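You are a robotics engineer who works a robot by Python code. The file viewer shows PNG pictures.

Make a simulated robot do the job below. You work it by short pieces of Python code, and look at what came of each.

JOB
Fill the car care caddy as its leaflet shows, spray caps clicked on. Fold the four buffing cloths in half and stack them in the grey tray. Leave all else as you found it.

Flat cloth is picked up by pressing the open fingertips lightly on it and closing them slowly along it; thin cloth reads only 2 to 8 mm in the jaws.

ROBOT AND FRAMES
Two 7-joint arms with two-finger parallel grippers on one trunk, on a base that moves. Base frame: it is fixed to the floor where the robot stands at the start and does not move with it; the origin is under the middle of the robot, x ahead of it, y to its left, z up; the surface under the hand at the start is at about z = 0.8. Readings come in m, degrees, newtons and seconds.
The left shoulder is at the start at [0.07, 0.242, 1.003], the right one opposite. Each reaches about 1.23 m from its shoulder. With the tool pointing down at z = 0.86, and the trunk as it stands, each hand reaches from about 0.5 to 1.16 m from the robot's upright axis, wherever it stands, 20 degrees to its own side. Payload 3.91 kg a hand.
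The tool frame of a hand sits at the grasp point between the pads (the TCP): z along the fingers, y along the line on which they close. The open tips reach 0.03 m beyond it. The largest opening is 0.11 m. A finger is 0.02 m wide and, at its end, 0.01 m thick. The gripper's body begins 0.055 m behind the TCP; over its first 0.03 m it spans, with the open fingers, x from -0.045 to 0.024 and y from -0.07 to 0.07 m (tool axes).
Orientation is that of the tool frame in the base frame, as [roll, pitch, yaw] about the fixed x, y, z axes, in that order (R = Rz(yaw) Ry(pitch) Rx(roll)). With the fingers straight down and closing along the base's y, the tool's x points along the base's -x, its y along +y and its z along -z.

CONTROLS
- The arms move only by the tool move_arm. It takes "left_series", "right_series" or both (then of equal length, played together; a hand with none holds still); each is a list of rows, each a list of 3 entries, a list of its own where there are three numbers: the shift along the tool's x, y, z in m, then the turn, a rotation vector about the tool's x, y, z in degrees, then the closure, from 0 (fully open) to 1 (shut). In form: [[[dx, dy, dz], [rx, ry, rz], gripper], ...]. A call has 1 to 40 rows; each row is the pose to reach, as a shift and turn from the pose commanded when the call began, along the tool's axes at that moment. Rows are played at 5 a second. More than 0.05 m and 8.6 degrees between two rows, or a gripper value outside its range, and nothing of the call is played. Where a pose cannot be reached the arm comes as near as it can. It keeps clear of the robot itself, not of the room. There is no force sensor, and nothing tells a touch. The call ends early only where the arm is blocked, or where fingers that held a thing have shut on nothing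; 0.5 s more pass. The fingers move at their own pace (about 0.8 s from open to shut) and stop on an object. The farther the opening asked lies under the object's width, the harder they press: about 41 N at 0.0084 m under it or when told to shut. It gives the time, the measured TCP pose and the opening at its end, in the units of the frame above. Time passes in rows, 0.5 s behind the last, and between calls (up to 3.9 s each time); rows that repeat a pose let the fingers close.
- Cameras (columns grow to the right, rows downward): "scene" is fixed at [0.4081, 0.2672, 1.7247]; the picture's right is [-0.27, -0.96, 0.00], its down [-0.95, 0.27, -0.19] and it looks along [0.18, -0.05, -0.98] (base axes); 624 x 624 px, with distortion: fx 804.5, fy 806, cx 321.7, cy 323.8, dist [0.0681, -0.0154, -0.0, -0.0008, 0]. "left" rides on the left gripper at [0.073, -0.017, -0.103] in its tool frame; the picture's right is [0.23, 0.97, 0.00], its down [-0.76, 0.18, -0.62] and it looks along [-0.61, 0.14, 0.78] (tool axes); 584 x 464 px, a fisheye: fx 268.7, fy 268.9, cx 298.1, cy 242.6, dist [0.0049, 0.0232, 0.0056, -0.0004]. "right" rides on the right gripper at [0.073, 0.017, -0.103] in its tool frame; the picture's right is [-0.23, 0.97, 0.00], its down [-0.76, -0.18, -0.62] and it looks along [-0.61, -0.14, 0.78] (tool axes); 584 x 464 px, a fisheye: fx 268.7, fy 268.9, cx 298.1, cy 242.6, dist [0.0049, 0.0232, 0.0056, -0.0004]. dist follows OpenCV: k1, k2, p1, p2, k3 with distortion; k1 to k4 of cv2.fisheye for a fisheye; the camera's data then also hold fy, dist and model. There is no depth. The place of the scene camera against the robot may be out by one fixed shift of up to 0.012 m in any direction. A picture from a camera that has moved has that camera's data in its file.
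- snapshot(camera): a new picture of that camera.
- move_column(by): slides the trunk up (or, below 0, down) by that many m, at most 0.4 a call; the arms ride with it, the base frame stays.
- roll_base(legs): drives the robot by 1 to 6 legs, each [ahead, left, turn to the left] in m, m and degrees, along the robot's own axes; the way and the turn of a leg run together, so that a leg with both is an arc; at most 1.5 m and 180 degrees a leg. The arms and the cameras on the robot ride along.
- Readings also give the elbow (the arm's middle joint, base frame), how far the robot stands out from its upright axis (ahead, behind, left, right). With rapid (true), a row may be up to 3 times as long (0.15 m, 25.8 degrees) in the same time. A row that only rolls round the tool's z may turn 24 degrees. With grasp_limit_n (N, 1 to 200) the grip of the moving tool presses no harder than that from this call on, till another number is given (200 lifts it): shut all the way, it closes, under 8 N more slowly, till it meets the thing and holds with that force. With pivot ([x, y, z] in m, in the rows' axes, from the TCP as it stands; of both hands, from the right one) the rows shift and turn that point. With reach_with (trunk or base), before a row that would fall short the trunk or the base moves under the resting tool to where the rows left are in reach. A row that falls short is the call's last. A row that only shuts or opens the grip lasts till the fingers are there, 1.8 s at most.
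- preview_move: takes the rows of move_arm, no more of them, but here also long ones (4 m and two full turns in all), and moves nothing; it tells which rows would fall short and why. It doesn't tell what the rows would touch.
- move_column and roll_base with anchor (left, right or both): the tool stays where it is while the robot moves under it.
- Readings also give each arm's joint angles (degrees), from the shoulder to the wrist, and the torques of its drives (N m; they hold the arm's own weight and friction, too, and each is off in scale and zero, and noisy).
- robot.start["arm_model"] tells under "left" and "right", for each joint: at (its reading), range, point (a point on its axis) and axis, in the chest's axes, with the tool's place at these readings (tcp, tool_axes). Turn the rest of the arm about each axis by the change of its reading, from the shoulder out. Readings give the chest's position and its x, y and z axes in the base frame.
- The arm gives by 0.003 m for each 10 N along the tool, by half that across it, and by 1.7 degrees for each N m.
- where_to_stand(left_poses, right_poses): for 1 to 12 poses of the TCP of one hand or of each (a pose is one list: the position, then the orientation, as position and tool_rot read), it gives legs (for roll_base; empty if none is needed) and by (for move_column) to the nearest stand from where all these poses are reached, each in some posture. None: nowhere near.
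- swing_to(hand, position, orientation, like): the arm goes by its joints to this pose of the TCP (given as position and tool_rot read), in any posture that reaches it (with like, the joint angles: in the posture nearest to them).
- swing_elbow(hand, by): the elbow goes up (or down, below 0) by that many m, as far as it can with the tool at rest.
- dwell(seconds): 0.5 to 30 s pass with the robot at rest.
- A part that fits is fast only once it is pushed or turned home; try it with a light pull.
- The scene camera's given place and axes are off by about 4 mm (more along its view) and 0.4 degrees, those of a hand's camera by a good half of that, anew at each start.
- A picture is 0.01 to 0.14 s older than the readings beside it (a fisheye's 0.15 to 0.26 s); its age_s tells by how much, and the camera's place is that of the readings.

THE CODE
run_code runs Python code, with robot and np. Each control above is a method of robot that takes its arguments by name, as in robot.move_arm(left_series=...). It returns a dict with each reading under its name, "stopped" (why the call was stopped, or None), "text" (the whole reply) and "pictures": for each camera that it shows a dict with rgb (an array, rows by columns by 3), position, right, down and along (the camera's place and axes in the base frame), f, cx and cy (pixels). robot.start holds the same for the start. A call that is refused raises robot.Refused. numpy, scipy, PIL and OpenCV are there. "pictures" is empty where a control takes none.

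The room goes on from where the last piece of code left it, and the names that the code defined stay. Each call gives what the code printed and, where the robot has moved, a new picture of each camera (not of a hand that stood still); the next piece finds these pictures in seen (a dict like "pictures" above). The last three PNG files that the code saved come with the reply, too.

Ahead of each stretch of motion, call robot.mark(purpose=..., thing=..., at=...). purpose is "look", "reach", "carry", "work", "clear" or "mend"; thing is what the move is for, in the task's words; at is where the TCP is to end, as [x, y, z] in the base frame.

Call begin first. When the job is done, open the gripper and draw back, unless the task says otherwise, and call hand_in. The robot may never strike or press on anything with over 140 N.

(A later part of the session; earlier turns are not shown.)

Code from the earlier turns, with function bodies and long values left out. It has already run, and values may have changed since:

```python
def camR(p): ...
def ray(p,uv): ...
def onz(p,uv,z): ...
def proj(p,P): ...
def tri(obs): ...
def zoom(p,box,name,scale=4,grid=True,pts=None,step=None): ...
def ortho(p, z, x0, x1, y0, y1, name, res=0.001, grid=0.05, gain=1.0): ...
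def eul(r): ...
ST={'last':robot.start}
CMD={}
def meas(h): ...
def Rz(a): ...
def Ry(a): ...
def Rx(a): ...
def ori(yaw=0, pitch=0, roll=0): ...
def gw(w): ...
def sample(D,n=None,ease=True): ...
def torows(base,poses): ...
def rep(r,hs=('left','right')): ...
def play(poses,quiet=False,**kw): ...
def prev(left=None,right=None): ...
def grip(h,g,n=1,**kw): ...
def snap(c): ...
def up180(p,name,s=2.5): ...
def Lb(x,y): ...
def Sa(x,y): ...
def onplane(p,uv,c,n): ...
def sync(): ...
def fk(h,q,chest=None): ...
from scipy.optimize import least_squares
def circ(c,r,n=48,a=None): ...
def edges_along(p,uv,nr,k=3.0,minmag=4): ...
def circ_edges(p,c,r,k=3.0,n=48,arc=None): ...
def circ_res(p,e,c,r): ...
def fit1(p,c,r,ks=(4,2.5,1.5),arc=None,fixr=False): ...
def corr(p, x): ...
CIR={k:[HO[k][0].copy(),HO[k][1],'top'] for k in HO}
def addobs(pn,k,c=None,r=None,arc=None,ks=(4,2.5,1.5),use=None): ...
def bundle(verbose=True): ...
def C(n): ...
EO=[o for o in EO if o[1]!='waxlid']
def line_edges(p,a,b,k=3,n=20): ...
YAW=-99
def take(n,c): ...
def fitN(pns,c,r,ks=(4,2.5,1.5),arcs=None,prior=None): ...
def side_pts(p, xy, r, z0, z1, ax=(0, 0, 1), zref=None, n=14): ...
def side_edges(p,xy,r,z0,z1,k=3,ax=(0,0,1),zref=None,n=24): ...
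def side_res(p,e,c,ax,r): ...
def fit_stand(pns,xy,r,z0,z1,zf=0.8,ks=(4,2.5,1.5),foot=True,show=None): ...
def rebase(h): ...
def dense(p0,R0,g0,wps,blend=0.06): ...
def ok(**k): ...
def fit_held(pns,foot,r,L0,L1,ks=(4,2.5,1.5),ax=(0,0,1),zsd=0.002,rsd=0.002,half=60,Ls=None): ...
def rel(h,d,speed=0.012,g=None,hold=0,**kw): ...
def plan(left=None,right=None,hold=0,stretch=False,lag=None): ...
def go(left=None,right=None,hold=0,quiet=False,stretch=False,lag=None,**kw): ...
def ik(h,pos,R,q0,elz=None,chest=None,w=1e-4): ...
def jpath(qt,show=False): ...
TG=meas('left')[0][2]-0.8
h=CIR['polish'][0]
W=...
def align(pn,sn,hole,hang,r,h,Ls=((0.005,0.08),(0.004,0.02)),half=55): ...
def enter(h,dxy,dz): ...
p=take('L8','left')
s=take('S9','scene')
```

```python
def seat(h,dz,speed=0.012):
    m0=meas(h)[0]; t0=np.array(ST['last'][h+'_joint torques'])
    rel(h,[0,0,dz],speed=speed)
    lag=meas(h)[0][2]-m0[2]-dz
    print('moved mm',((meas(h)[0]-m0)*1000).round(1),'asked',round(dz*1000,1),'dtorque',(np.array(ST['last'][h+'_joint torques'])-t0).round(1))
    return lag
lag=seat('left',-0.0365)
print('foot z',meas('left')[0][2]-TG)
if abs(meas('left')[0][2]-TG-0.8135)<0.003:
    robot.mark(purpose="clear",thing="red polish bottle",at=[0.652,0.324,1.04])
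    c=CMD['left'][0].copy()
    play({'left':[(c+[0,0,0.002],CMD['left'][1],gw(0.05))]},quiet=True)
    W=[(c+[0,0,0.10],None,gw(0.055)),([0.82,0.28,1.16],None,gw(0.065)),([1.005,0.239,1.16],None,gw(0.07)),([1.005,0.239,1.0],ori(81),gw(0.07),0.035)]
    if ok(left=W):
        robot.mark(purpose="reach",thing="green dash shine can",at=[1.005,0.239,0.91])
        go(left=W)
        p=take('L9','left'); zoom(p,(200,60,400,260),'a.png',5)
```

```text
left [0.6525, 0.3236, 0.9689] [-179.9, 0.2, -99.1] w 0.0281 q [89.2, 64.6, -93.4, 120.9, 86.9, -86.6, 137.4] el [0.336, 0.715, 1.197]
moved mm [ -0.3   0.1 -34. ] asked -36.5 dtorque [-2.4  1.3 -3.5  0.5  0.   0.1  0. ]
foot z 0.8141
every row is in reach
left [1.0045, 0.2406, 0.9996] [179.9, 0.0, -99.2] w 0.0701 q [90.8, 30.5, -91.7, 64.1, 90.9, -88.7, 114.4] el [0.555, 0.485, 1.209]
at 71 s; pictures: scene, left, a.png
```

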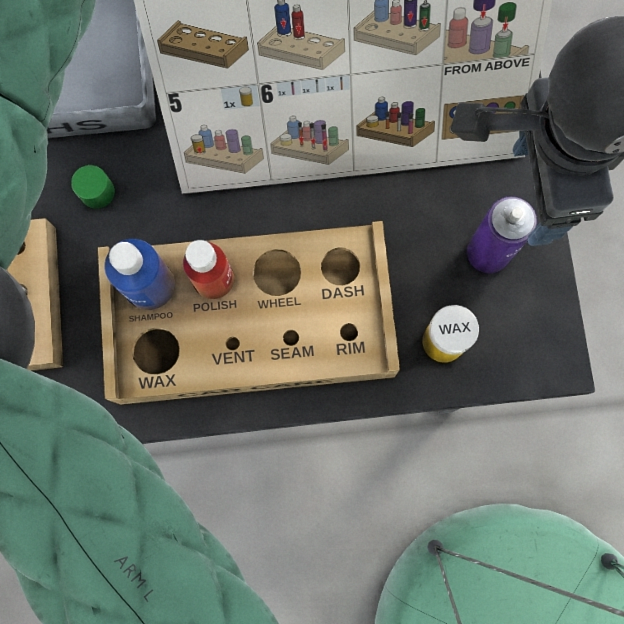

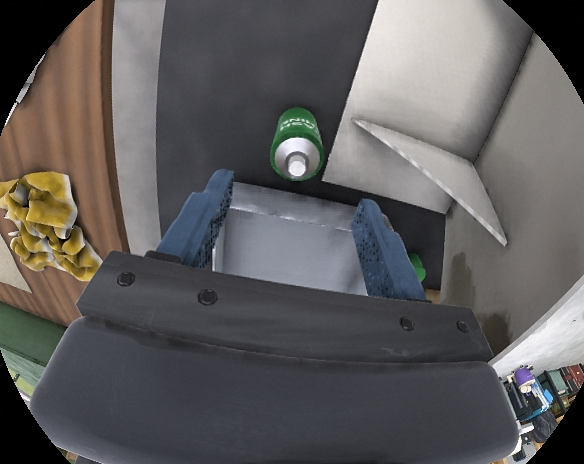

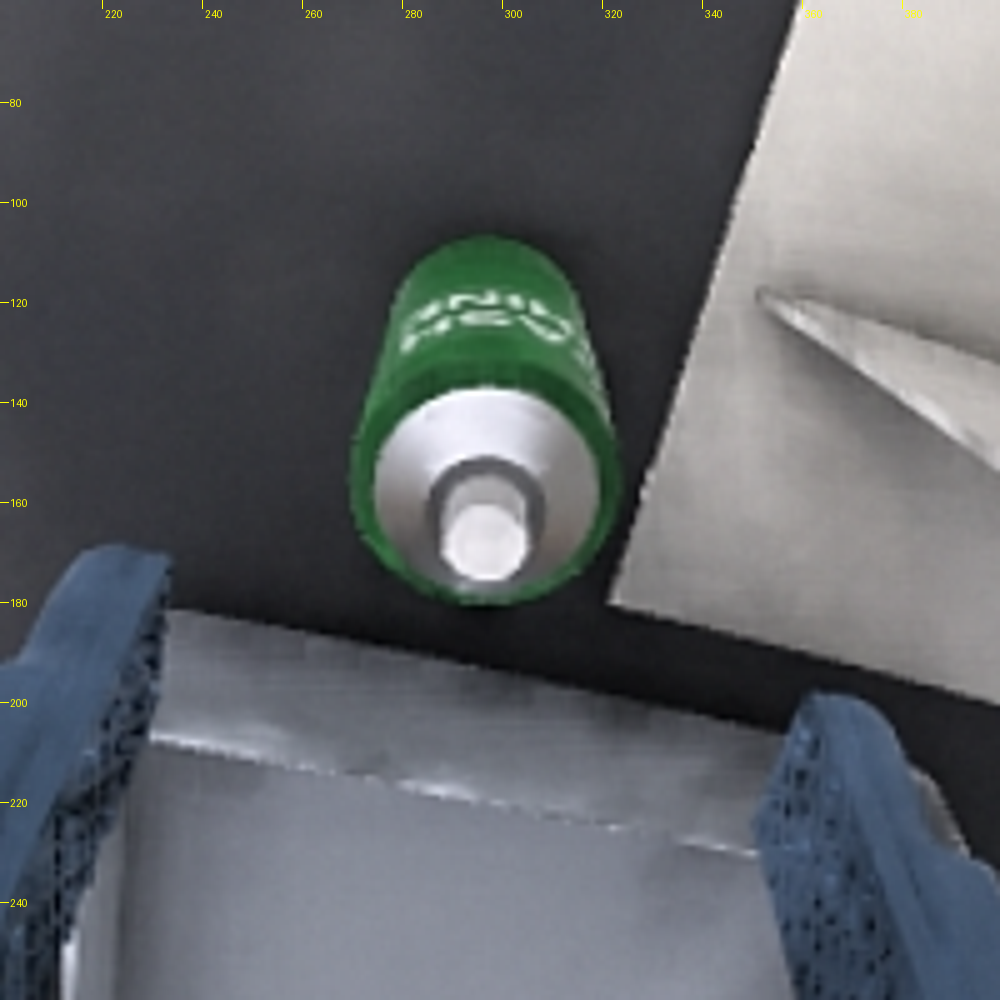

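```python
xy,r_,m,E=fit_stand(['L9','L6'],[1.005,0.239],0.021,0.81,0.885); print('green',xy,2*r_,m)
print('nozzle',tri([(C('L9'),(296.5,167.8)),(C('L6'),(394.5,272)),(C('R3'),(276.8,62.5))]))
print('dome',fitN(['L9','R3'],[xy[0],xy[1],0.907],0.0175,ks=(2,1.5)))
print('shoulder',fitN(['L9','R3'],[xy[0],xy[1],0.9],0.021,ks=(2,1.5),arcs=[(-10,170),None]))
zoom(C('L6'),(330,160,430,295),'a.png',7,pts=np.r_[proj(C('L6'),circ(np.r_[xy,0.9],0.021)),proj(C('L6'),circ(np.r_[xy,0.906],0.0178))])
GX=xy
r=robot.swing_elbow(hand='left',by=0.15); rep(r,('left',)); rebase('left')
prev(left=[([xy[0],xy[1],0.908],ori(81),None,0.025)])
```

```text
green [1.00362133 0.24117471] 0.043214680859318046 0.16906427539638352
nozzle (array([1.00415807, 0.23922969, 0.92931292]), [array([ 0.1, -1.1]), array([0.3, 0.5]), array([ 0. , -0.4])])
dome (array([1.00400897, 0.23847979, 0.91457229]), np.float64(0.016662773966049073), 0.13155340836955215)
shoulder (array([1.00466678, 0.24069784, 0.90884122]), np.float64(0.019131447557952052), 0.39307015423510655)
left [1.005, 0.24, 1.0001] [179.9, 0.0, -99.2] w 0.0701 q [112.0, 21.5, -137.6, 63.9, 128.0, -67.3, 106.7] el [0.555, 0.418, 1.37]
every row is in reach
at 72 s; pictures: scene, a.png
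```

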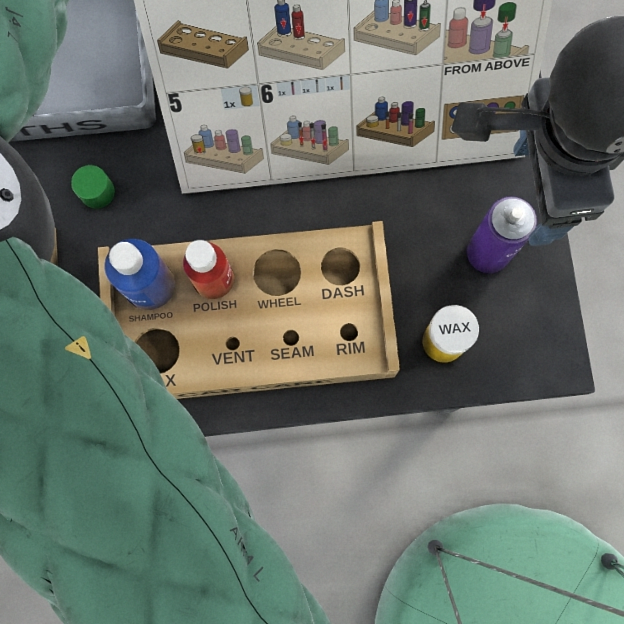

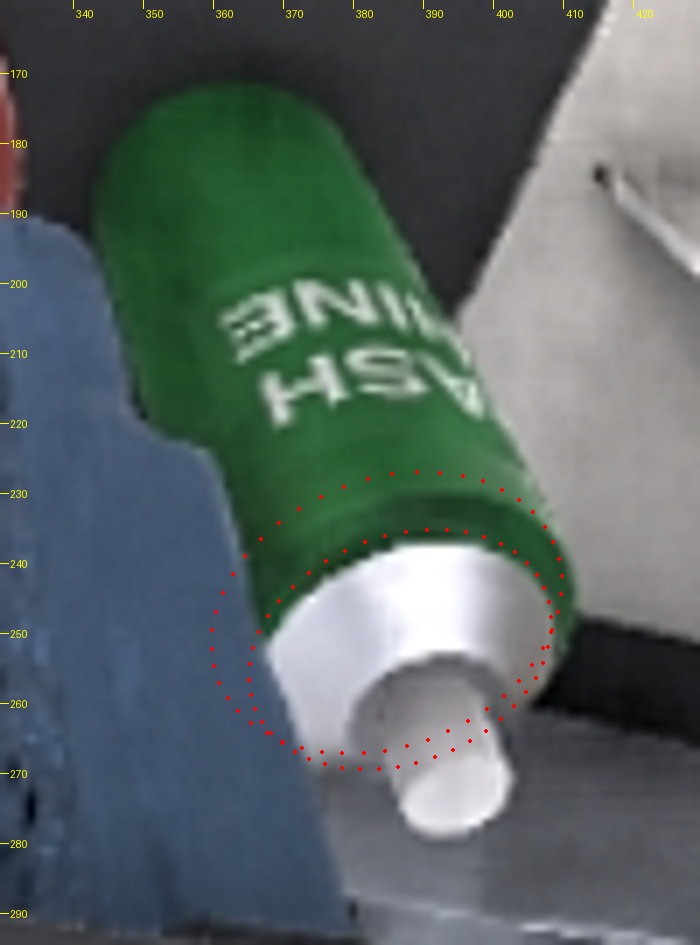

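```python
go(left=[([1.004,0.240,0.911],ori(81),None,0.022)])
r=grip('left',1.0,grasp_limit_n=22)
p=take('L10','left'); zoom(p,(200,80,400,300),'a.png',5)
TG=meas('left')[0][2]-0.8; print('hang',TG)
```

```text
left [1.0038, 0.2396, 0.9105] [179.8, 0.0, -99.2] w 0.0701 q [100.6, 25.5, -123.9, 62.9, 112.9, -68.9, 111.2] el [0.567, 0.448, 1.275]
left [1.0043, 0.2397, 0.9106] [-180.0, 0.0, -99.2] w 0.0412 q [100.6, 25.5, -123.8, 63.0, 112.7, -68.8, 111.2] el [0.567, 0.448, 1.275]
hang 0.11059999999999992
at 76 s; pictures: scene, left, a.png
```

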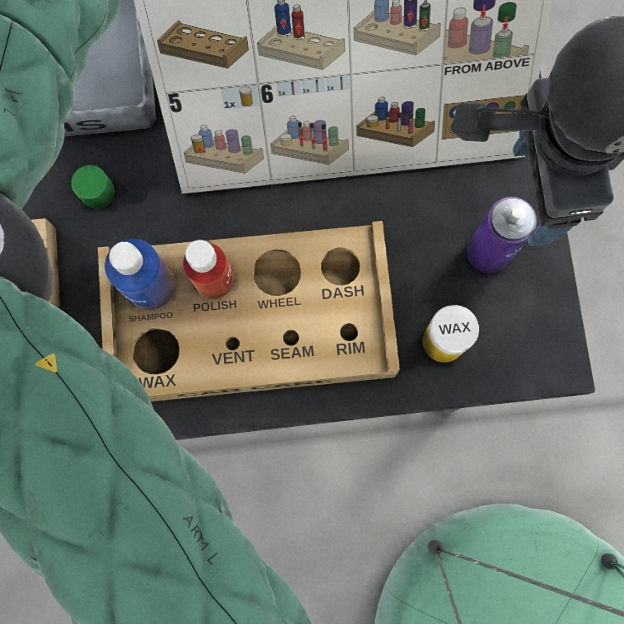

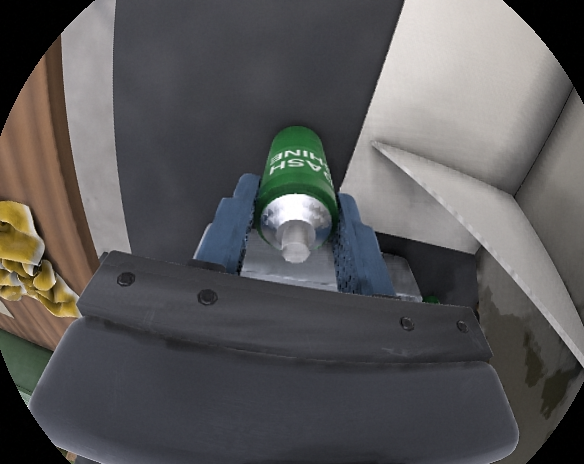

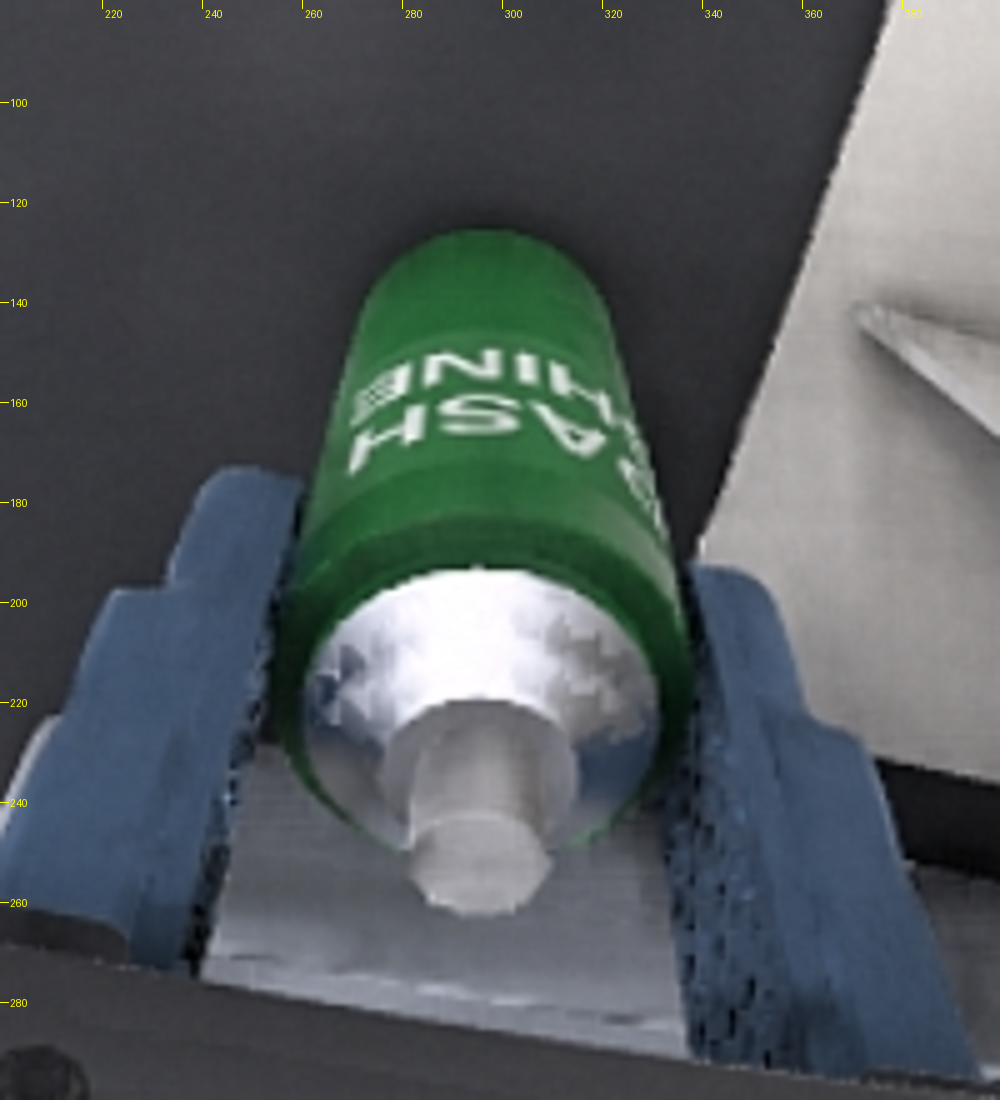

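```python
HG=TG
p=take('R11','right')
xy,r_,m,E=fit_stand(['R11','S3','R2'],[0.6085,0.0018],0.026,0.82,0.905); print('purple',xy,2*r_,m)
xy1,r_,m,E=fit_stand(['R11'],[0.6085,0.0018],0.026,0.82,0.905); print('purple R11',xy1,2*r_,m)
print('nozzle',tri([(C('R11'),(297.3,168)),(C('S3'),(516.7,212.3)),(C('R2'),(260.7,187.2))]))
print('dome',fitN(['R11','S3','R2'],[xy[0],xy[1],0.928],0.022,ks=(2.5,1.5)))
zoom(p,(240,90,360,210),'a.png',7,pts=np.r_[E[0],proj(p,circ(np.r_[xy,0.92],0.026))])
zoom(C('R0'),(190,170,300,320),'b.png',6,pts=np.r_[proj(C('R0'),circ(np.r_[xy,0.92],0.026))])
```

```text
purple [0.60740191 0.00223827] 0.051603735611570715 0.22768131311104456
purple R11 [0.60680579 0.00088881] 0.05232431733398902 0.06847756676550155
nozzle (array([0.60738267, 0.00273996, 0.94732452]), [array([-0.5, -1. ]), array([ 0.4, -0.1]), array([-0.2,  0.2])])
dome (array([0.60756575, 0.00207043, 0.92877261]), np.float64(0.021885116372740383), 0.20018014082100766)
at 76 s; pictures: a.png, b.png
```

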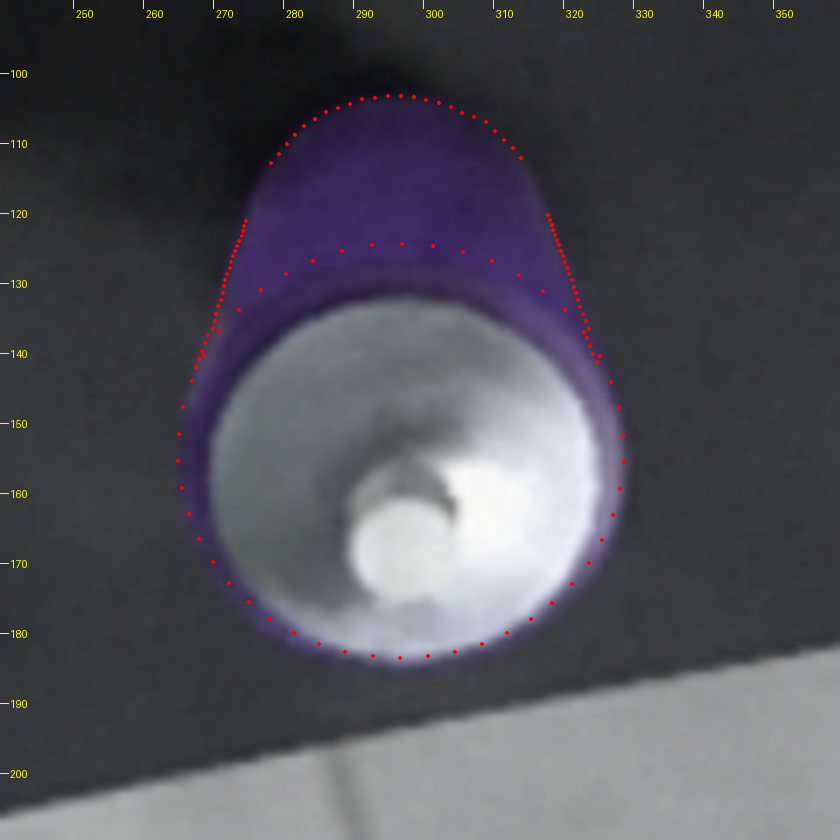

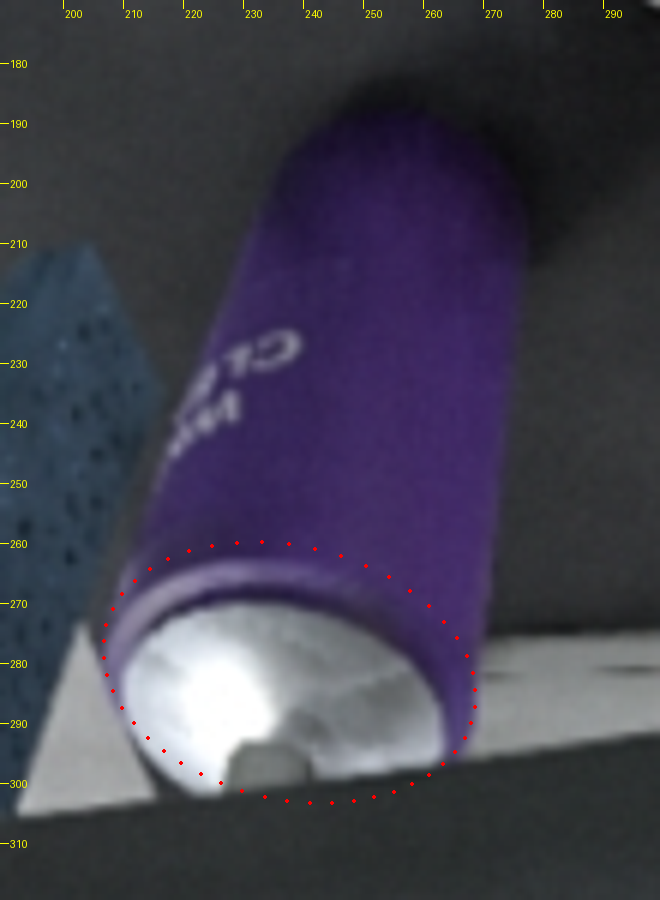

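```python
robot.mark(purpose="reach",thing="purple wheel cleaner can",at=[0.607,0.002,0.93])
rebase('right')
go(right=[([0.6072,0.0017,0.93],ori(YAW),None,0.03)])
r=grip('right',1.0,grasp_limit_n=22)
HP=meas('right')[0][2]-0.8; print('hang',HP)
h=CIR['wheel'][0]
W=[([0.61,0.005,0.905+HP],None),([h[0],h[1],0.905+HP],None,None,0.042,0.025),([h[0],h[1],0.871+HP],None,None,0.02)]
if 0.048<r['right_width']<0.054 and ok(right=W):
    robot.mark(purpose="carry",thing="purple can to the WHEEL hole",at=[h[0],h[1],0.814+HP])
    go(right=W,hold=1)
    p=take('R12','right'); s=take('S10','scene')
    for k in ('vent','seam','rim','dash','wax'):
        addobs('R12',k,ks=(3,2,1.5))
    bundle(False)
    x,d=align('R12','S10','wheel',HP,0.026,'right',Ls=((0.005,0.06),(0.004,0.02)))
```

```text
right [0.6072, 0.0026, 0.9304] [-179.8, 0.1, 80.7] w 0.0785 q [94.2, 30.6, -103.0, 120.2, -92.8, 78.8, 8.9] el [0.553, -0.487, 1.226]
right [0.6068, 0.0031, 0.9299] [-179.8, 0.4, 80.7] w 0.0512 q [94.2, 30.4, -103.0, 120.2, -92.7, 79.1, 8.9] el [0.554, -0.485, 1.226]
hang 0.1298999999999999
every row is in reach
right [0.6396, 0.2547, 1.0002] [-179.9, 0.1, 80.7] w 0.0511 q [96.9, 4.1, -97.5, 97.3, -84.6, 82.2, 11.7] el [0.609, -0.244, 1.263]
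R12 vent [0.5715 0.3201 0.8545] 0.0147 48 0.13 OK
R12 seam [0.5598 0.2558 0.8546] 0.0173 48 0.08 OK
R12 rim [0.5512 0.1958 0.8546] 0.022 38 0.47 rejected
R12 dash [0.6232 0.1798 0.8545] 0.0426 36 0.49 rejected
R12 wax [0.5869 0.4044 0.8545] 0.0521 41 0.09 OK
   poor R2 rim 0.32
   poor R3 vent 0.32
   poor R3 seam 0.32
   poor R3 rim 0.35
scene [ 3.5 -2.1 -9. ] [-0.01 -0.12  0.22] sd [2.7 2.8 1.7]
left [ 1.4  1.1 -0.4] [ 0.03  0.2  -0.01] sd [0.7 0.9 1. ]
right [-0.5 -2.2  1. ] [0.12 0.18 0.23] sd [0.5 0.8 1. ]
foot [0.6404 0.2541 0.8715] d 0.0519 tilt deg [-0.66  1.71] res 0.15
foot [0.6429 0.2592 0.8723] d 0.0461 tilt deg [0.2  4.81] res 0.2
foot [0.6399 0.2538 0.8723] d 0.0513 tilt deg [ 5.05 -2.26] res 0.21
hole [0.6387 0.2533 0.8544] tcp foot [0.6396 0.2547 0.8723] -> shift mm [ -1.7  -0.8 -17.1]
at 83 s; pictures: scene, right, a.png, b.png
```

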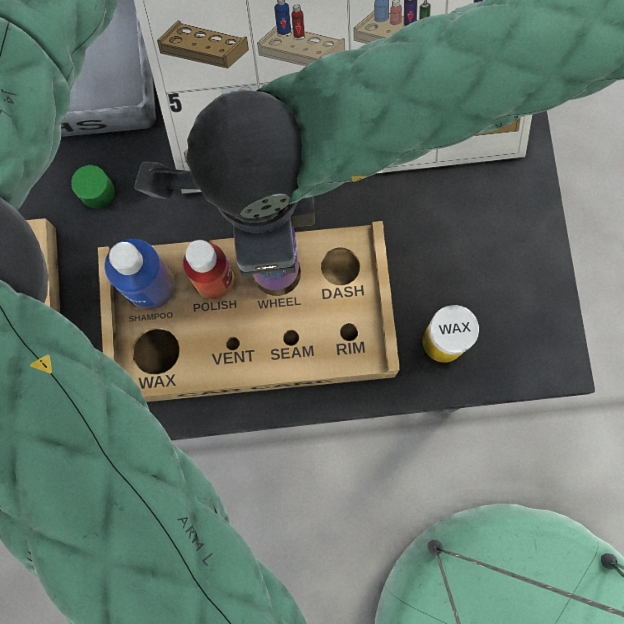

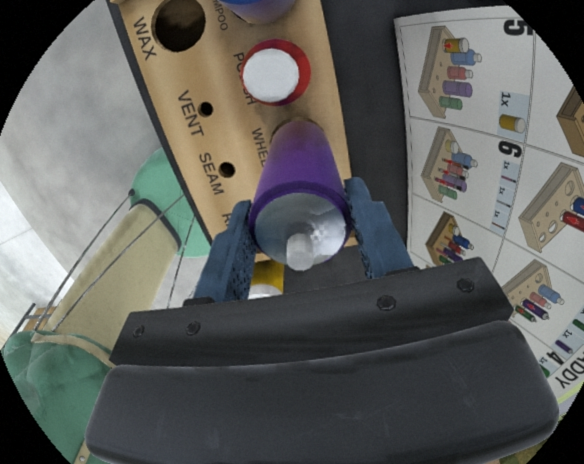

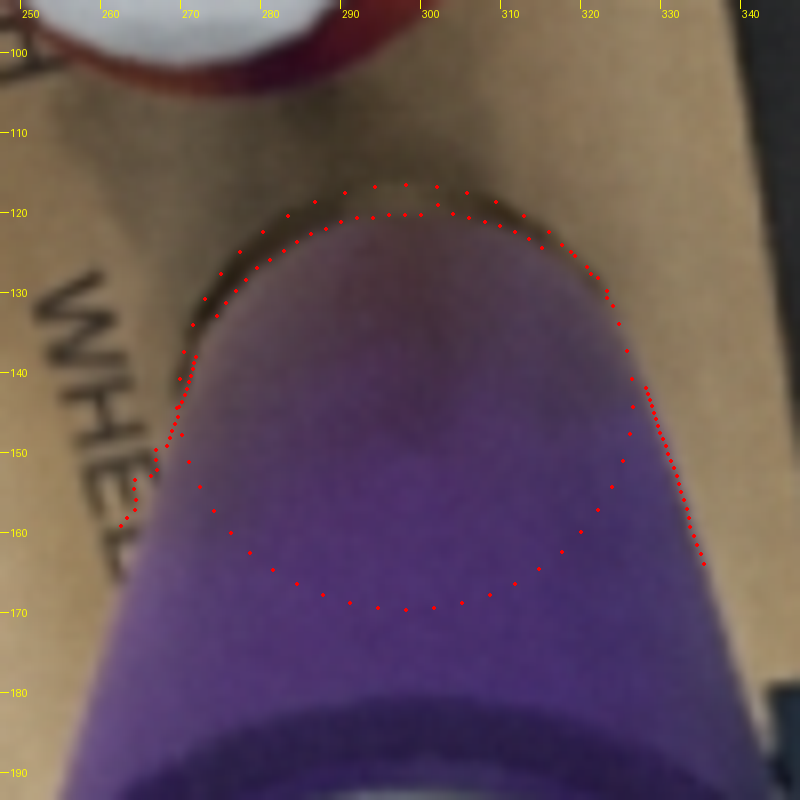

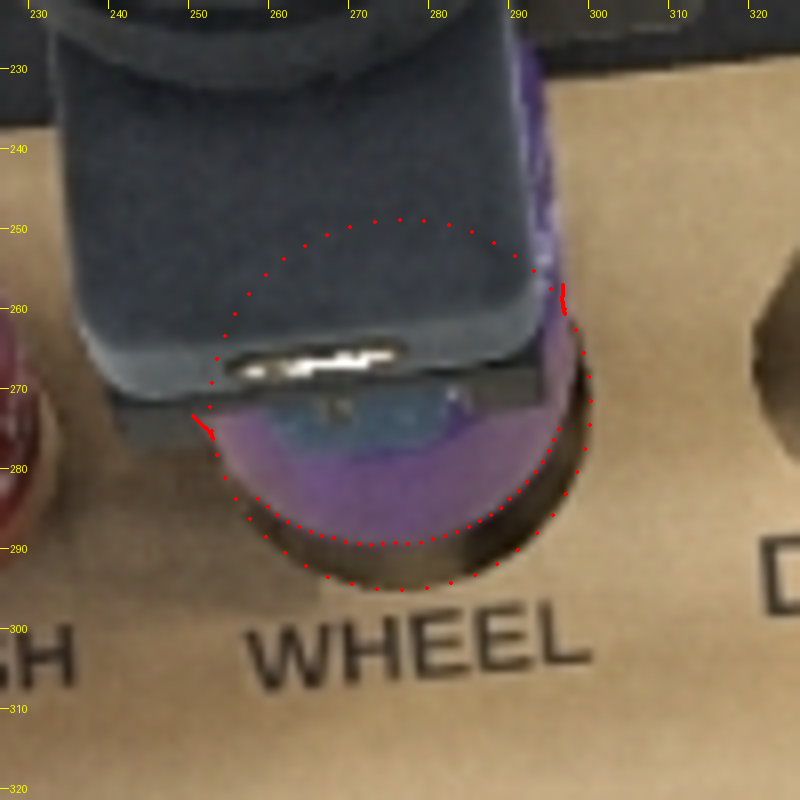

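```python
def fit_foot(pns,foot,r,ks=(3,2,1.5),half=55,zsd=0.002,rsd=0.0004,arcs=None):
    cams=[C(n) for n in pns]; x=np.r_[foot,r]; x0=x.copy()
    for k in ks:
        E=[]
        for i,p in enumerate(cams):
            a=np.degrees(np.arctan2(*(np.array(p['position'])[:2]-x[:2])[::-1]))
            arc=(a-half,a+half) if arcs is None or arcs[i] is None else (a+arcs[i][0],a+arcs[i][1])
            E.append(circ_edges(p,x[:3],x[3],k,n=30,arc=arc))
        f=lambda x:np.concatenate([circ_res(p,e,x[:3],x[3]) for p,e in zip(cams,E)]+[[(x[2]-x0[2])/zsd*0.6,(x[3]-x0[3])/rsd*0.6]])
        s=least_squares(f,x,loss='soft_l1',f_scale=0.3,x_scale=1e-3); x=s.x
    print(pns,'foot',x[:3].round(4),'d',round(2*x[3],4),'res',np.median(np.abs(s.fun)).round(2))
    return x,E
x2,E=fit_foot(['R12','S10'],x[:3],0.0259)
d2=CIR['wheel'][0]-x2[:3]; print(d2)
if np.linalg.norm(d2[:2]-d[:2])<0.0008:
    lag=enter('right',(d2[:2]+d[:2])/2,-0.023)
    if lag<0.002:
        seat('right',0.8125+HP-meas('right')[0][2]); print('foot z',meas('right')[0][2]-HP)
```

```text
['R12', 'S10'] foot [0.6407 0.254  0.8722] d 0.0527 res 0.14
[-0.0020453  -0.00065215 -0.01783452]
right [0.6375, 0.2536, 0.9775] [-179.9, 0.1, 80.7] w 0.0511 q [95.7, 4.1, -98.6, 97.5, -86.0, 81.1, 12.1] el [0.61, -0.244, 1.25]
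moved mm [ -2.1  -1.1 -22.7] asked -23.0 dtorque [-0.5  0.3  0.1  0.8 -0.1 -0.1 -0.1]
right [0.6378, 0.2534, 0.9437] [-179.9, 0.1, 80.7] w 0.0512 q [93.7, 3.8, -100.3, 97.1, -88.1, 79.6, 12.2] el [0.611, -0.242, 1.231]
moved mm [  0.3  -0.2 -33.8] asked -35.1 dtorque [-2.1 -0.4 -1.7 -0.  -0.1 -0.1  0. ]
foot z 0.8138000000000001
at 86 s; pictures: scene, right
```

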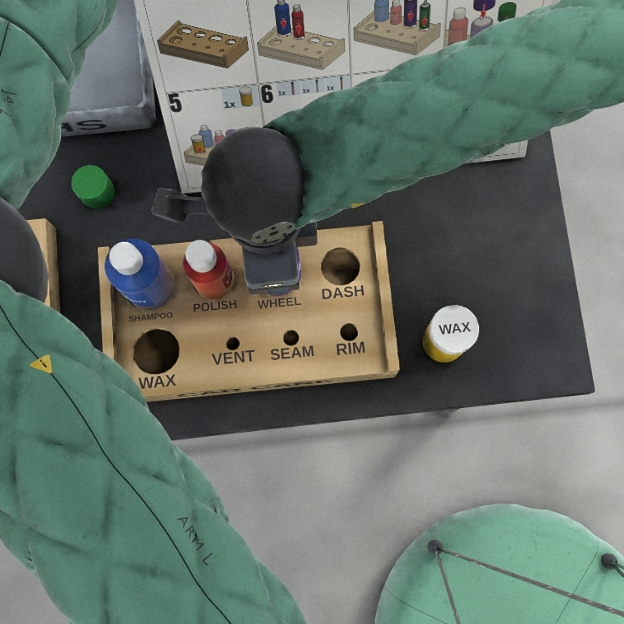

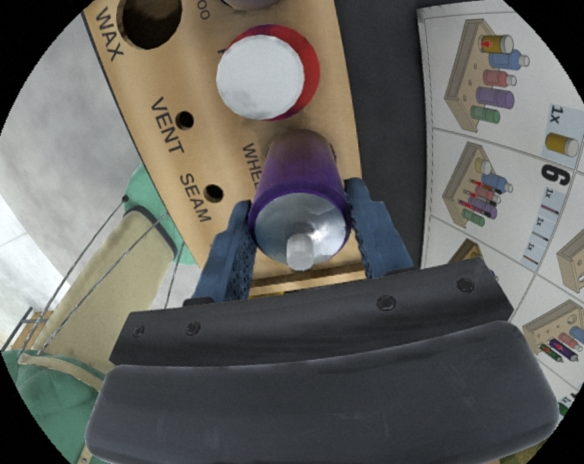

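```python
robot.mark(purpose="clear",thing="purple can",at=[0.638,0.253,1.04])
c=CMD['right'][0].copy()
play({'right':[(c+[0,0,0.001],CMD['right'][1],gw(0.072))]},quiet=True)
W=[(c+[0,0,0.10],None,None),([0.76,0.06,1.16],None,gw(0.078)),([1.035,-0.061,1.16],None,None),([1.0355,-0.061,0.97],ori(YAW),None,0.035)]
if ok(right=W):
    robot.mark(purpose="reach",thing="purple spray cap",at=[1.0355,-0.061,0.845])
    go(right=W)
    p=take('R13','right')
    h=CIR['dash'][0]
    W=[([1.006,0.24,1.215],None),([0.78,0.20,1.215],None),([h[0],h[1],1.07],None),([h[0],h[1],0.871+HG],None,None,0.03)]
    if ok(left=W):
        robot.mark(purpose="carry",thing="green can to the DASH hole",at=[h[0],h[1],0.814+HG])
        go(left=W,hold=1)
        p=take('L11','left'); s=take('S11','scene')
        for k in ('vent','seam','rim'):
            addobs('L11',k,ks=(3,2,1.5))
        bundle(False)
        x,d=align('L11','S11','dash',HG,0.021,'left',Ls=((0.005,0.06),(0.004,0.02)))
        x2,E=fit_foot(['L11','S11'],x[:3],0.021); d2=CIR['dash'][0]-x2[:3]; print(d2)
```

```text
every row is in reach
right [1.0357, -0.0613, 0.9684] [-179.7, 0.0, 80.7] w 0.0781 q [91.1, 13.9, -96.8, 51.7, -85.2, 85.1, -43.2] el [0.604, -0.337, 1.208]
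every row is in reach
left [0.6248, 0.1832, 0.981] [180.0, -0.1, -99.2] w 0.0412 q [118.2, 45.4, -126.6, 125.2, 97.1, -66.3, 152.9] el [0.434, 0.607, 1.374]
L11 vent [0.576  0.3232 0.8545] 0.0159 48 0.19 OK
L11 seam [0.5641 0.2576 0.8546] 0.0171 25 0.34 rejected
L11 rim [0.5525 0.1946 0.8545] 0.0202 48 0.06 OK
   poor R2 rim 0.36
   poor R3 vent 0.32
   poor R3 seam 0.31
   poor R3 rim 0.37
   poor L7 gcap 0.34
   poor L11 vent 0.53
scene [ 3.1 -2.3 -9. ] [-0.02 -0.1   0.23] sd [2.7 2.8 1.7]
left [1.4 0.9 0.2] [ 0.07  0.17 -0.02] sd [0.7 0.8 1. ]
right [-0.5 -2.2  1. ] [0.12 0.17 0.23] sd [0.5 0.8 1. ]
foot [0.6245 0.1816 0.8696] d 0.0408 tilt deg [ 0.93 -0.76] res 0.27
foot [0.6251 0.1816 0.8724] d 0.0414 tilt deg [0.97 3.87] res 0.22
foot [0.619  0.1817 0.8724] d 0.0368 tilt deg [0.01 4.2 ] res 0.34
hole [0.6257 0.1827 0.8546] tcp foot [0.6248 0.1832 0.8724] -> shift mm [  1.3   1.2 -14.9]
['L11', 'S11'] foot [0.6248 0.1821 0.875 ] d 0.0438 res 0.18
[ 0.00095616  0.00066564 -0.02032154]
at 96 s; pictures: scene, right, left, a.png, b.png
```

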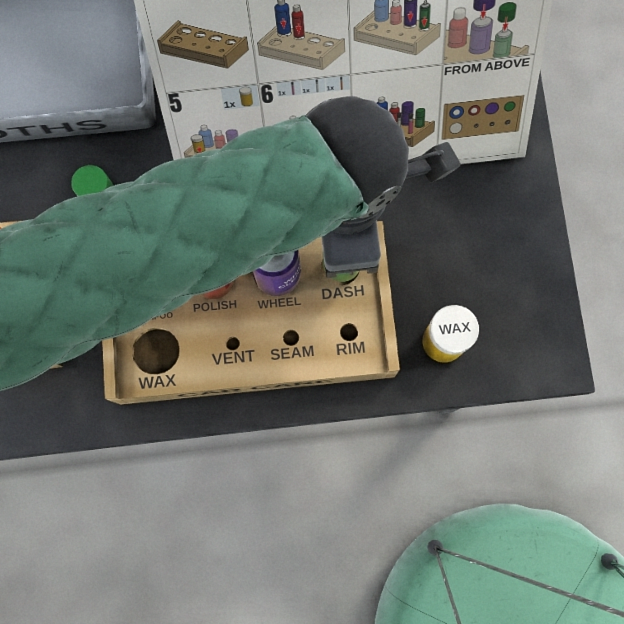

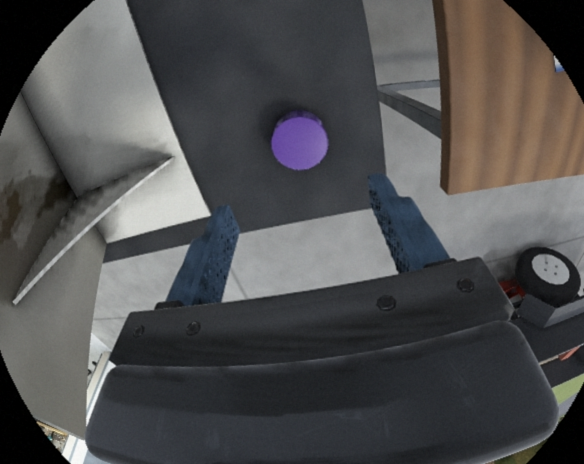

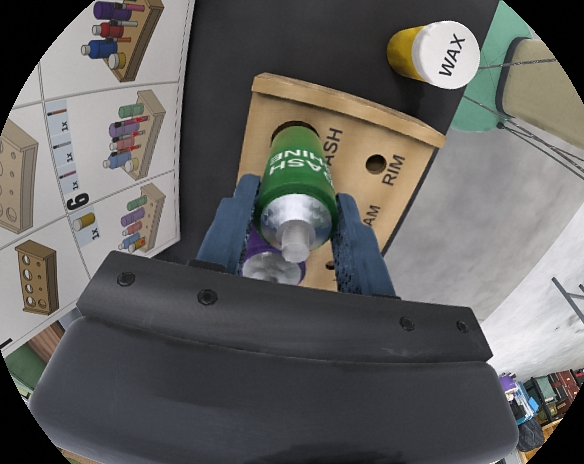

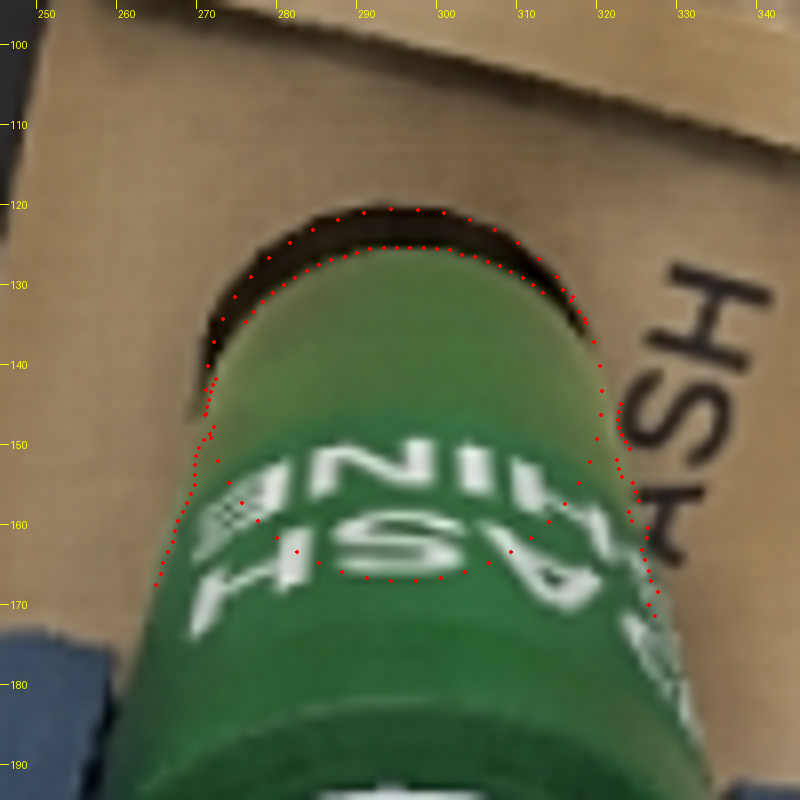

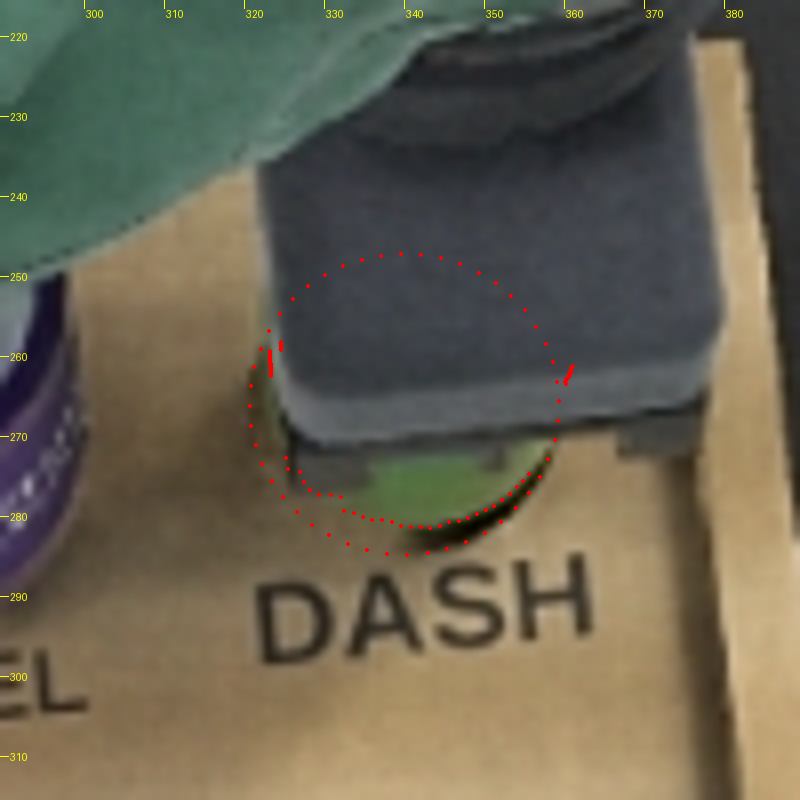

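```python
EO=[o for o in EO if (o[0],o[1])!=('L11','vent')]
def add_arc(pn,k,half=65,ks=(2,1.5,1.2)):
    p=C(pn); c,r=CIR[k][:2]; a=np.degrees(np.arctan2(*(p['position'][:2]-c[:2])[::-1]))
    c2,r2,e,m=fit1(p,c,r,ks=ks,arc=(a-half,a+half),fixr=True); print(pn,k,'arc',((c2-c)*1000).round(1),len(e),round(m,2))
    if m<0.25: EO.append((pn,k,e[::2]))
    return c2
add_arc('L11','dash',60); bundle(False)
p=C('L11'); hc=CIR['dash'][0]; a=np.degrees(np.arctan2(*(p['position'][:2]-hc[:2])[::-1]))
ch=fit1(p,hc,CIR['dash'][1],ks=(1.5,1.2),arc=(a-60,a+60),fixr=True)[0]
for z in (0.8705,0.8725,0.8745):
    cf,_,e,m=fit1(p,[0.625,0.182,z],0.0211,ks=(2,1.5),arc=(a-55,a+55),fixr=True); print(z,'shift',((ch-cf)*1000).round(1),m)
x2,E=fit_foot(['L11','S11'],[0.625,0.182,0.8725],0.021,arcs=[None,(-5,50)],rsd=0.0002); print(((hc-x2[:3])*1000).round(1))
zoom(C('S11'),(310,240,380,300),'a.png',10,pts=E[1])
```

```text
L11 dash arc [ 0.9 -0.5  0. ] 48 0.12
   poor R2 rim 0.35
   poor R3 vent 0.32
   poor R3 seam 0.32
   poor R3 rim 0.36
   poor L7 gcap 0.36
scene [ 2.4 -1.7 -9.4] [ 0.02 -0.05  0.22] sd [2.6 2.8 1.7]
left [1.7 0.9 0.1] [ 0.04  0.15 -0.04] sd [0.7 0.8 1. ]
right [-0.4 -2.1  0.7] [0.11 0.17 0.24] sd [0.5 0.8 1. ]
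0.8705 shift [  1.2  -0.2 -15.7] 0.08109355926738766
0.8725 shift [  1.2   0.3 -17.7] 0.0714861384119726
0.8745 shift [  1.2   0.7 -19.7] 0.08140981338562475
['L11', 'S11'] foot [0.6247 0.1823 0.873 ] d 0.0426 res 0.13
[  1.3   0.3 -18.2]
at 96 s; pictures: a.png
```

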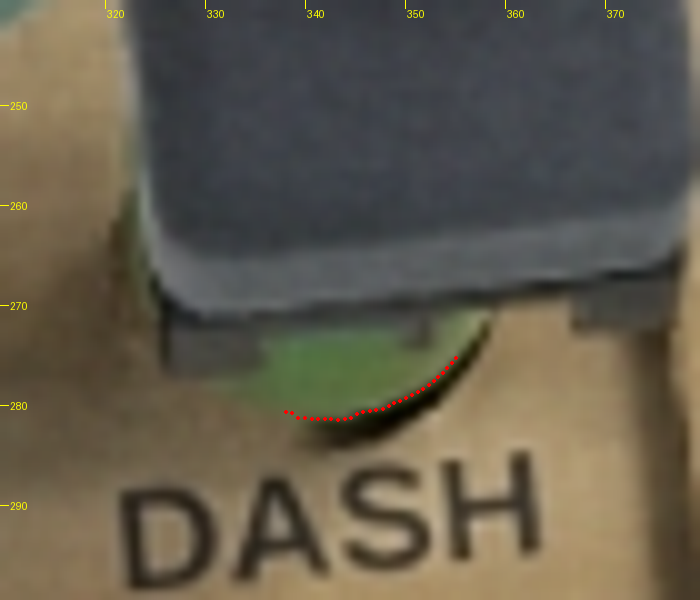

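```python
lag=enter('left',(0.0012,0.0003),-0.023)
if lag<0.002:
    seat('left',0.8122+HG-meas('left')[0][2]); fz=meas('left')[0][2]-HG; print('foot z',fz)
    if abs(fz-0.8135)<0.002:
        robot.mark(purpose="clear",thing="green can",at=[0.626,0.183,1.03])
        c=CMD['left'][0].copy()
        play({'left':[(c+[0,0,0.001],CMD['left'][1],gw(0.062))]},quiet=True)
        go(left=[(c+[0,0,0.085],None,None,0.035)],quiet=True)
        p=take('L12','left'); s=take('S12','scene')
        g=CIR['gcap'][0]
        W=[(c+[0.02,0.03,0.135],None,None),([g[0]-0.02,g[1]-0.02,1.06],ori(36),gw(0.068)),([g[0],g[1],0.93],ori(36),None,0.035)]
        if ok(left=W):
            robot.mark(purpose="reach",thing="green spray cap",at=[g[0],g[1],0.843])
            go(left=W)
            p=take('L13','left'); s=take('S13','scene')
            zoom(p,(220,80,380,260),'a.png',5)
```

```text
left [0.6266, 0.1839, 0.9578] [179.9, -0.1, -99.2] w 0.0412 q [115.1, 45.6, -125.8, 124.8, 94.5, -66.1, 153.6] el [0.441, 0.608, 1.354]
moved mm [  1.8   0.7 -23.2] asked -23.0 dtorque [0.6 0.1 0.2 0.7 0.  0.  0.1]
left [0.6265, 0.1835, 0.9249] [-179.9, -0.1, -99.2] w 0.0412 q [109.7, 46.3, -123.5, 124.2, 90.2, -66.7, 154.8] el [0.45, 0.612, 1.318]
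moved mm [ -0.1  -0.4 -32.9] asked -35.0 dtorque [-3.1  1.2 -3.4  1.6  0.2 -0.2 -0.1]
foot z 0.8143000000000001
every row is in reach
left [0.8096, 0.4352, 0.9287] [-180.0, -0.1, -143.7] w 0.0682 q [106.6, 56.7, -121.1, 95.5, 97.2, -71.9, 71.6] el [0.386, 0.677, 1.277]
at 105 s; pictures: scene, left, a.png
```

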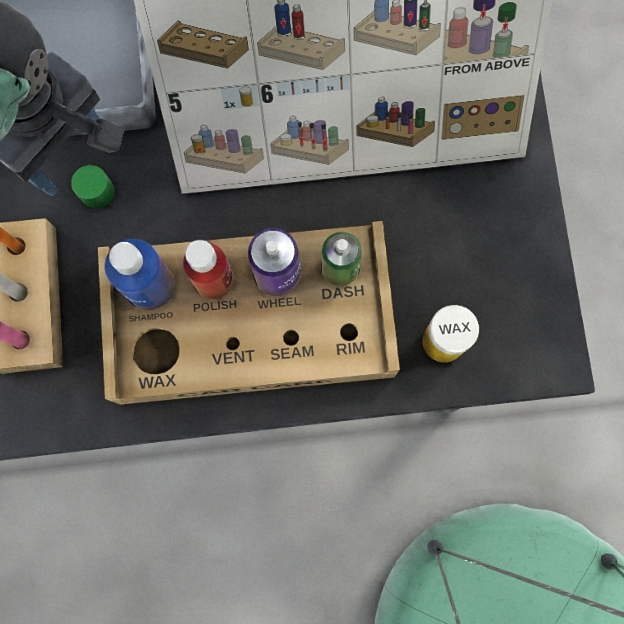

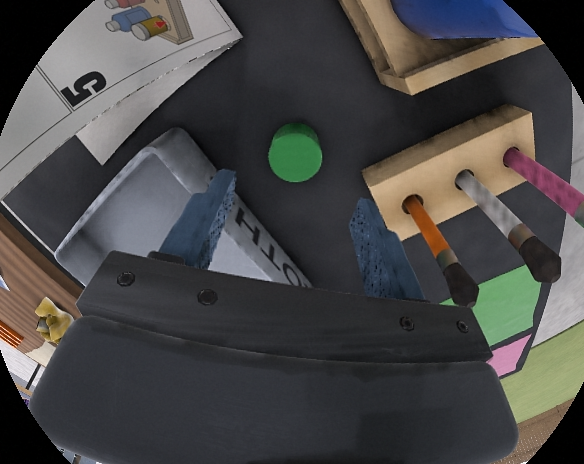

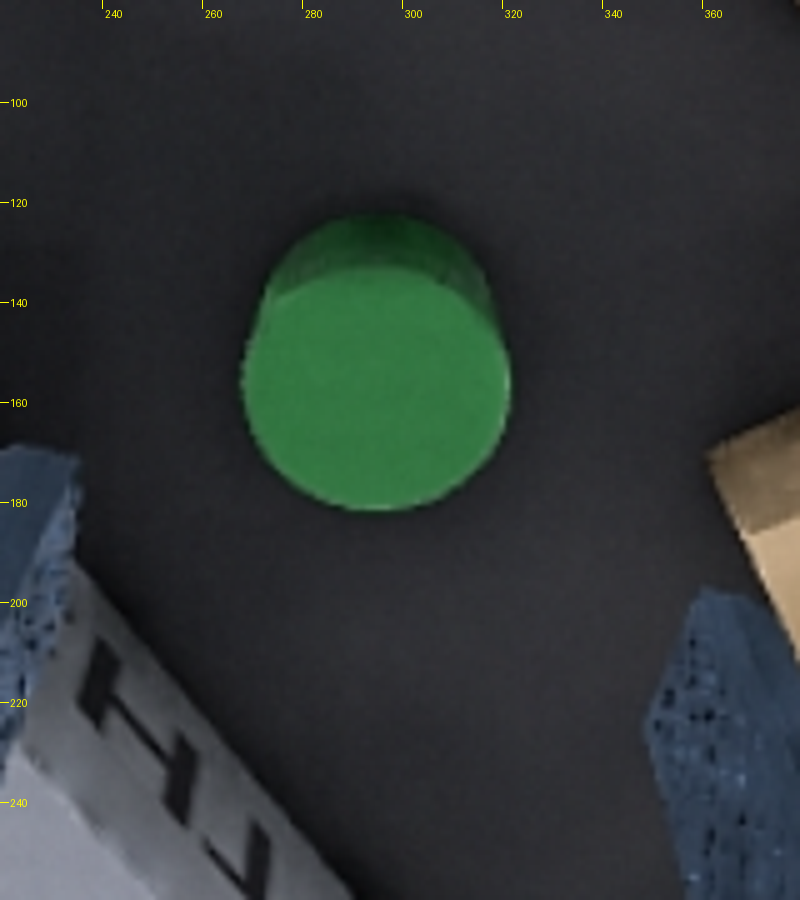

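```python
addobs('L13','gcap',ks=(3,2,1.5))
for k in ('vent','seam','rim','wax'): addobs('S13',k,ks=(2,1.5))
addobs('L12','rim',ks=(3,2,1.5))
bundle()
print('green dome',fitN(['S13','L12'],[0.626,0.183,0.923],0.0168,ks=(2,1.5)))
print('green nozzle',fitN(['S13','L12'],[0.626,0.183,0.944],0.006,ks=(2,1.5)))
print('purple dome',fit1(C('S13'),[0.638,0.253,0.9428],0.022,ks=(2,1.5))[::3])
zoom(C('L13'),(350,90,584,330),'a.png',5)
zoom(C('L4'),(150,20,290,140),'b.png',7)
zoom(C('S13'),(230,215,380,305),'c.png',8)
```

```text
L13 gcap [0.8118 0.4349 0.8319] 0.0418 48 0.17 OK
S13 vent [0.5718 0.3226 0.8548] 0.0143 48 0.11 OK
S13 seam [0.5609 0.2598 0.8549] 0.0172 48 0.05 OK
S13 rim [0.5496 0.1968 0.8549] 0.0194 48 0.06 OK
S13 wax [0.5866 0.4053 0.8548] 0.0507 47 0.14 OK
L12 rim [0.554  0.1942 0.8549] 0.0201 48 0.08 OK
   poor R2 rim 0.37
   poor R3 vent 0.32
   poor R3 seam 0.34
   poor R3 rim 0.38
   poor L7 gcap 0.41
scene [  2.4  -1.8 -10.1] [ 0.02 -0.06  0.21] sd [2.6 2.8 1.7]
left [ 1.7  0.5 -0.2] [-0.01  0.16 -0.07] sd [0.6 0.8 1. ]
right [-0.4 -2.   0.5] [0.11 0.18 0.23] sd [0.5 0.8 1. ]
shampoo [0.6644 0.3948 0.8548] d 0.0573 sd [0.4 0.4 1.2]
polish [0.6516 0.324  0.8549] d 0.0466 sd [0.4 0.4 1.2]
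wheel [0.6388 0.2534 0.8548] d 0.0536 sd [0.4 0.4 1.2]
dash [0.6261 0.1826 0.8549] d 0.0437 sd [0.4 0.4 1.2]
wax [0.5893 0.4054 0.8549] d 0.0514 sd [0.4 0.4 1.2]
vent [0.5742 0.3219 0.8549] d 0.0146 sd [0.4 0.4 1.2]
seam [0.5625 0.2582 0.855 ] d 0.0172 sd [0.4 0.4 1.2]
rim [0.551  0.1945 0.855 ] d 0.0197 sd [0.4 0.4 1.1]
gcap [0.8099 0.4358 0.8321] d 0.0418 sd [0.4 0.4 1.2]
R0 [-0.2  0.1  0.3] [-0.02 -0.08  0.03]
R2 [-0.1  0.3 -0.1] [-0.03 -0.02  0.01]
R3 [0.3 0.1 0.3] [-0.02  0.1   0.  ]
L0 [ 0.2 -0.2  0.2] [0.02 0.04 0.02]
L1 [-0.1 -0.2  0.3] [0.   0.03 0.02]
L2 [-0.3 -0.  -0.1] [ 0.03 -0.04 -0.06]
R6 [ 0.2 -0.  -0. ] [0.01 0.02 0.  ]
R9 [-0.1 -0.4 -0.2] [ 0.05  0.   -0.02]
L3 [-0.1 -0.1 -0.1] [ 0.03 -0.03 -0.01]
L4 [ 0.4 -0.1  0.2] [-0.    0.06  0.05]
L7 [ 0.1  1.5 -0.9] [-0.13 -0.04 -0.01]
R12 [ 0.1 -0.2 -0.2] [ 0.03  0.01 -0.  ]
L11 [-0.2 -0.2  0.5] [ 0.01 -0.03 -0.01]
L12 [0.3 0.1 0. ] [-0.01  0.02  0.01]
L13 [-0.1 -0.7 -0.2] [ 0.05 -0.01 -0.  ]
green dome (array([0.62703894, 0.18312183, 0.92154765]), np.float64(0.017134382144496113), 0.2759428001568128)
green nozzle (array([0.6271266 , 0.1833293 , 0.94170887]), np.float64(0.005752643017437641), 0.23032030726662647)
purple dome (array([0.63825863, 0.25286676, 0.9428    ]), 0.07820401391564777)
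at 105 s; pictures: a.png, b.png, c.png
```

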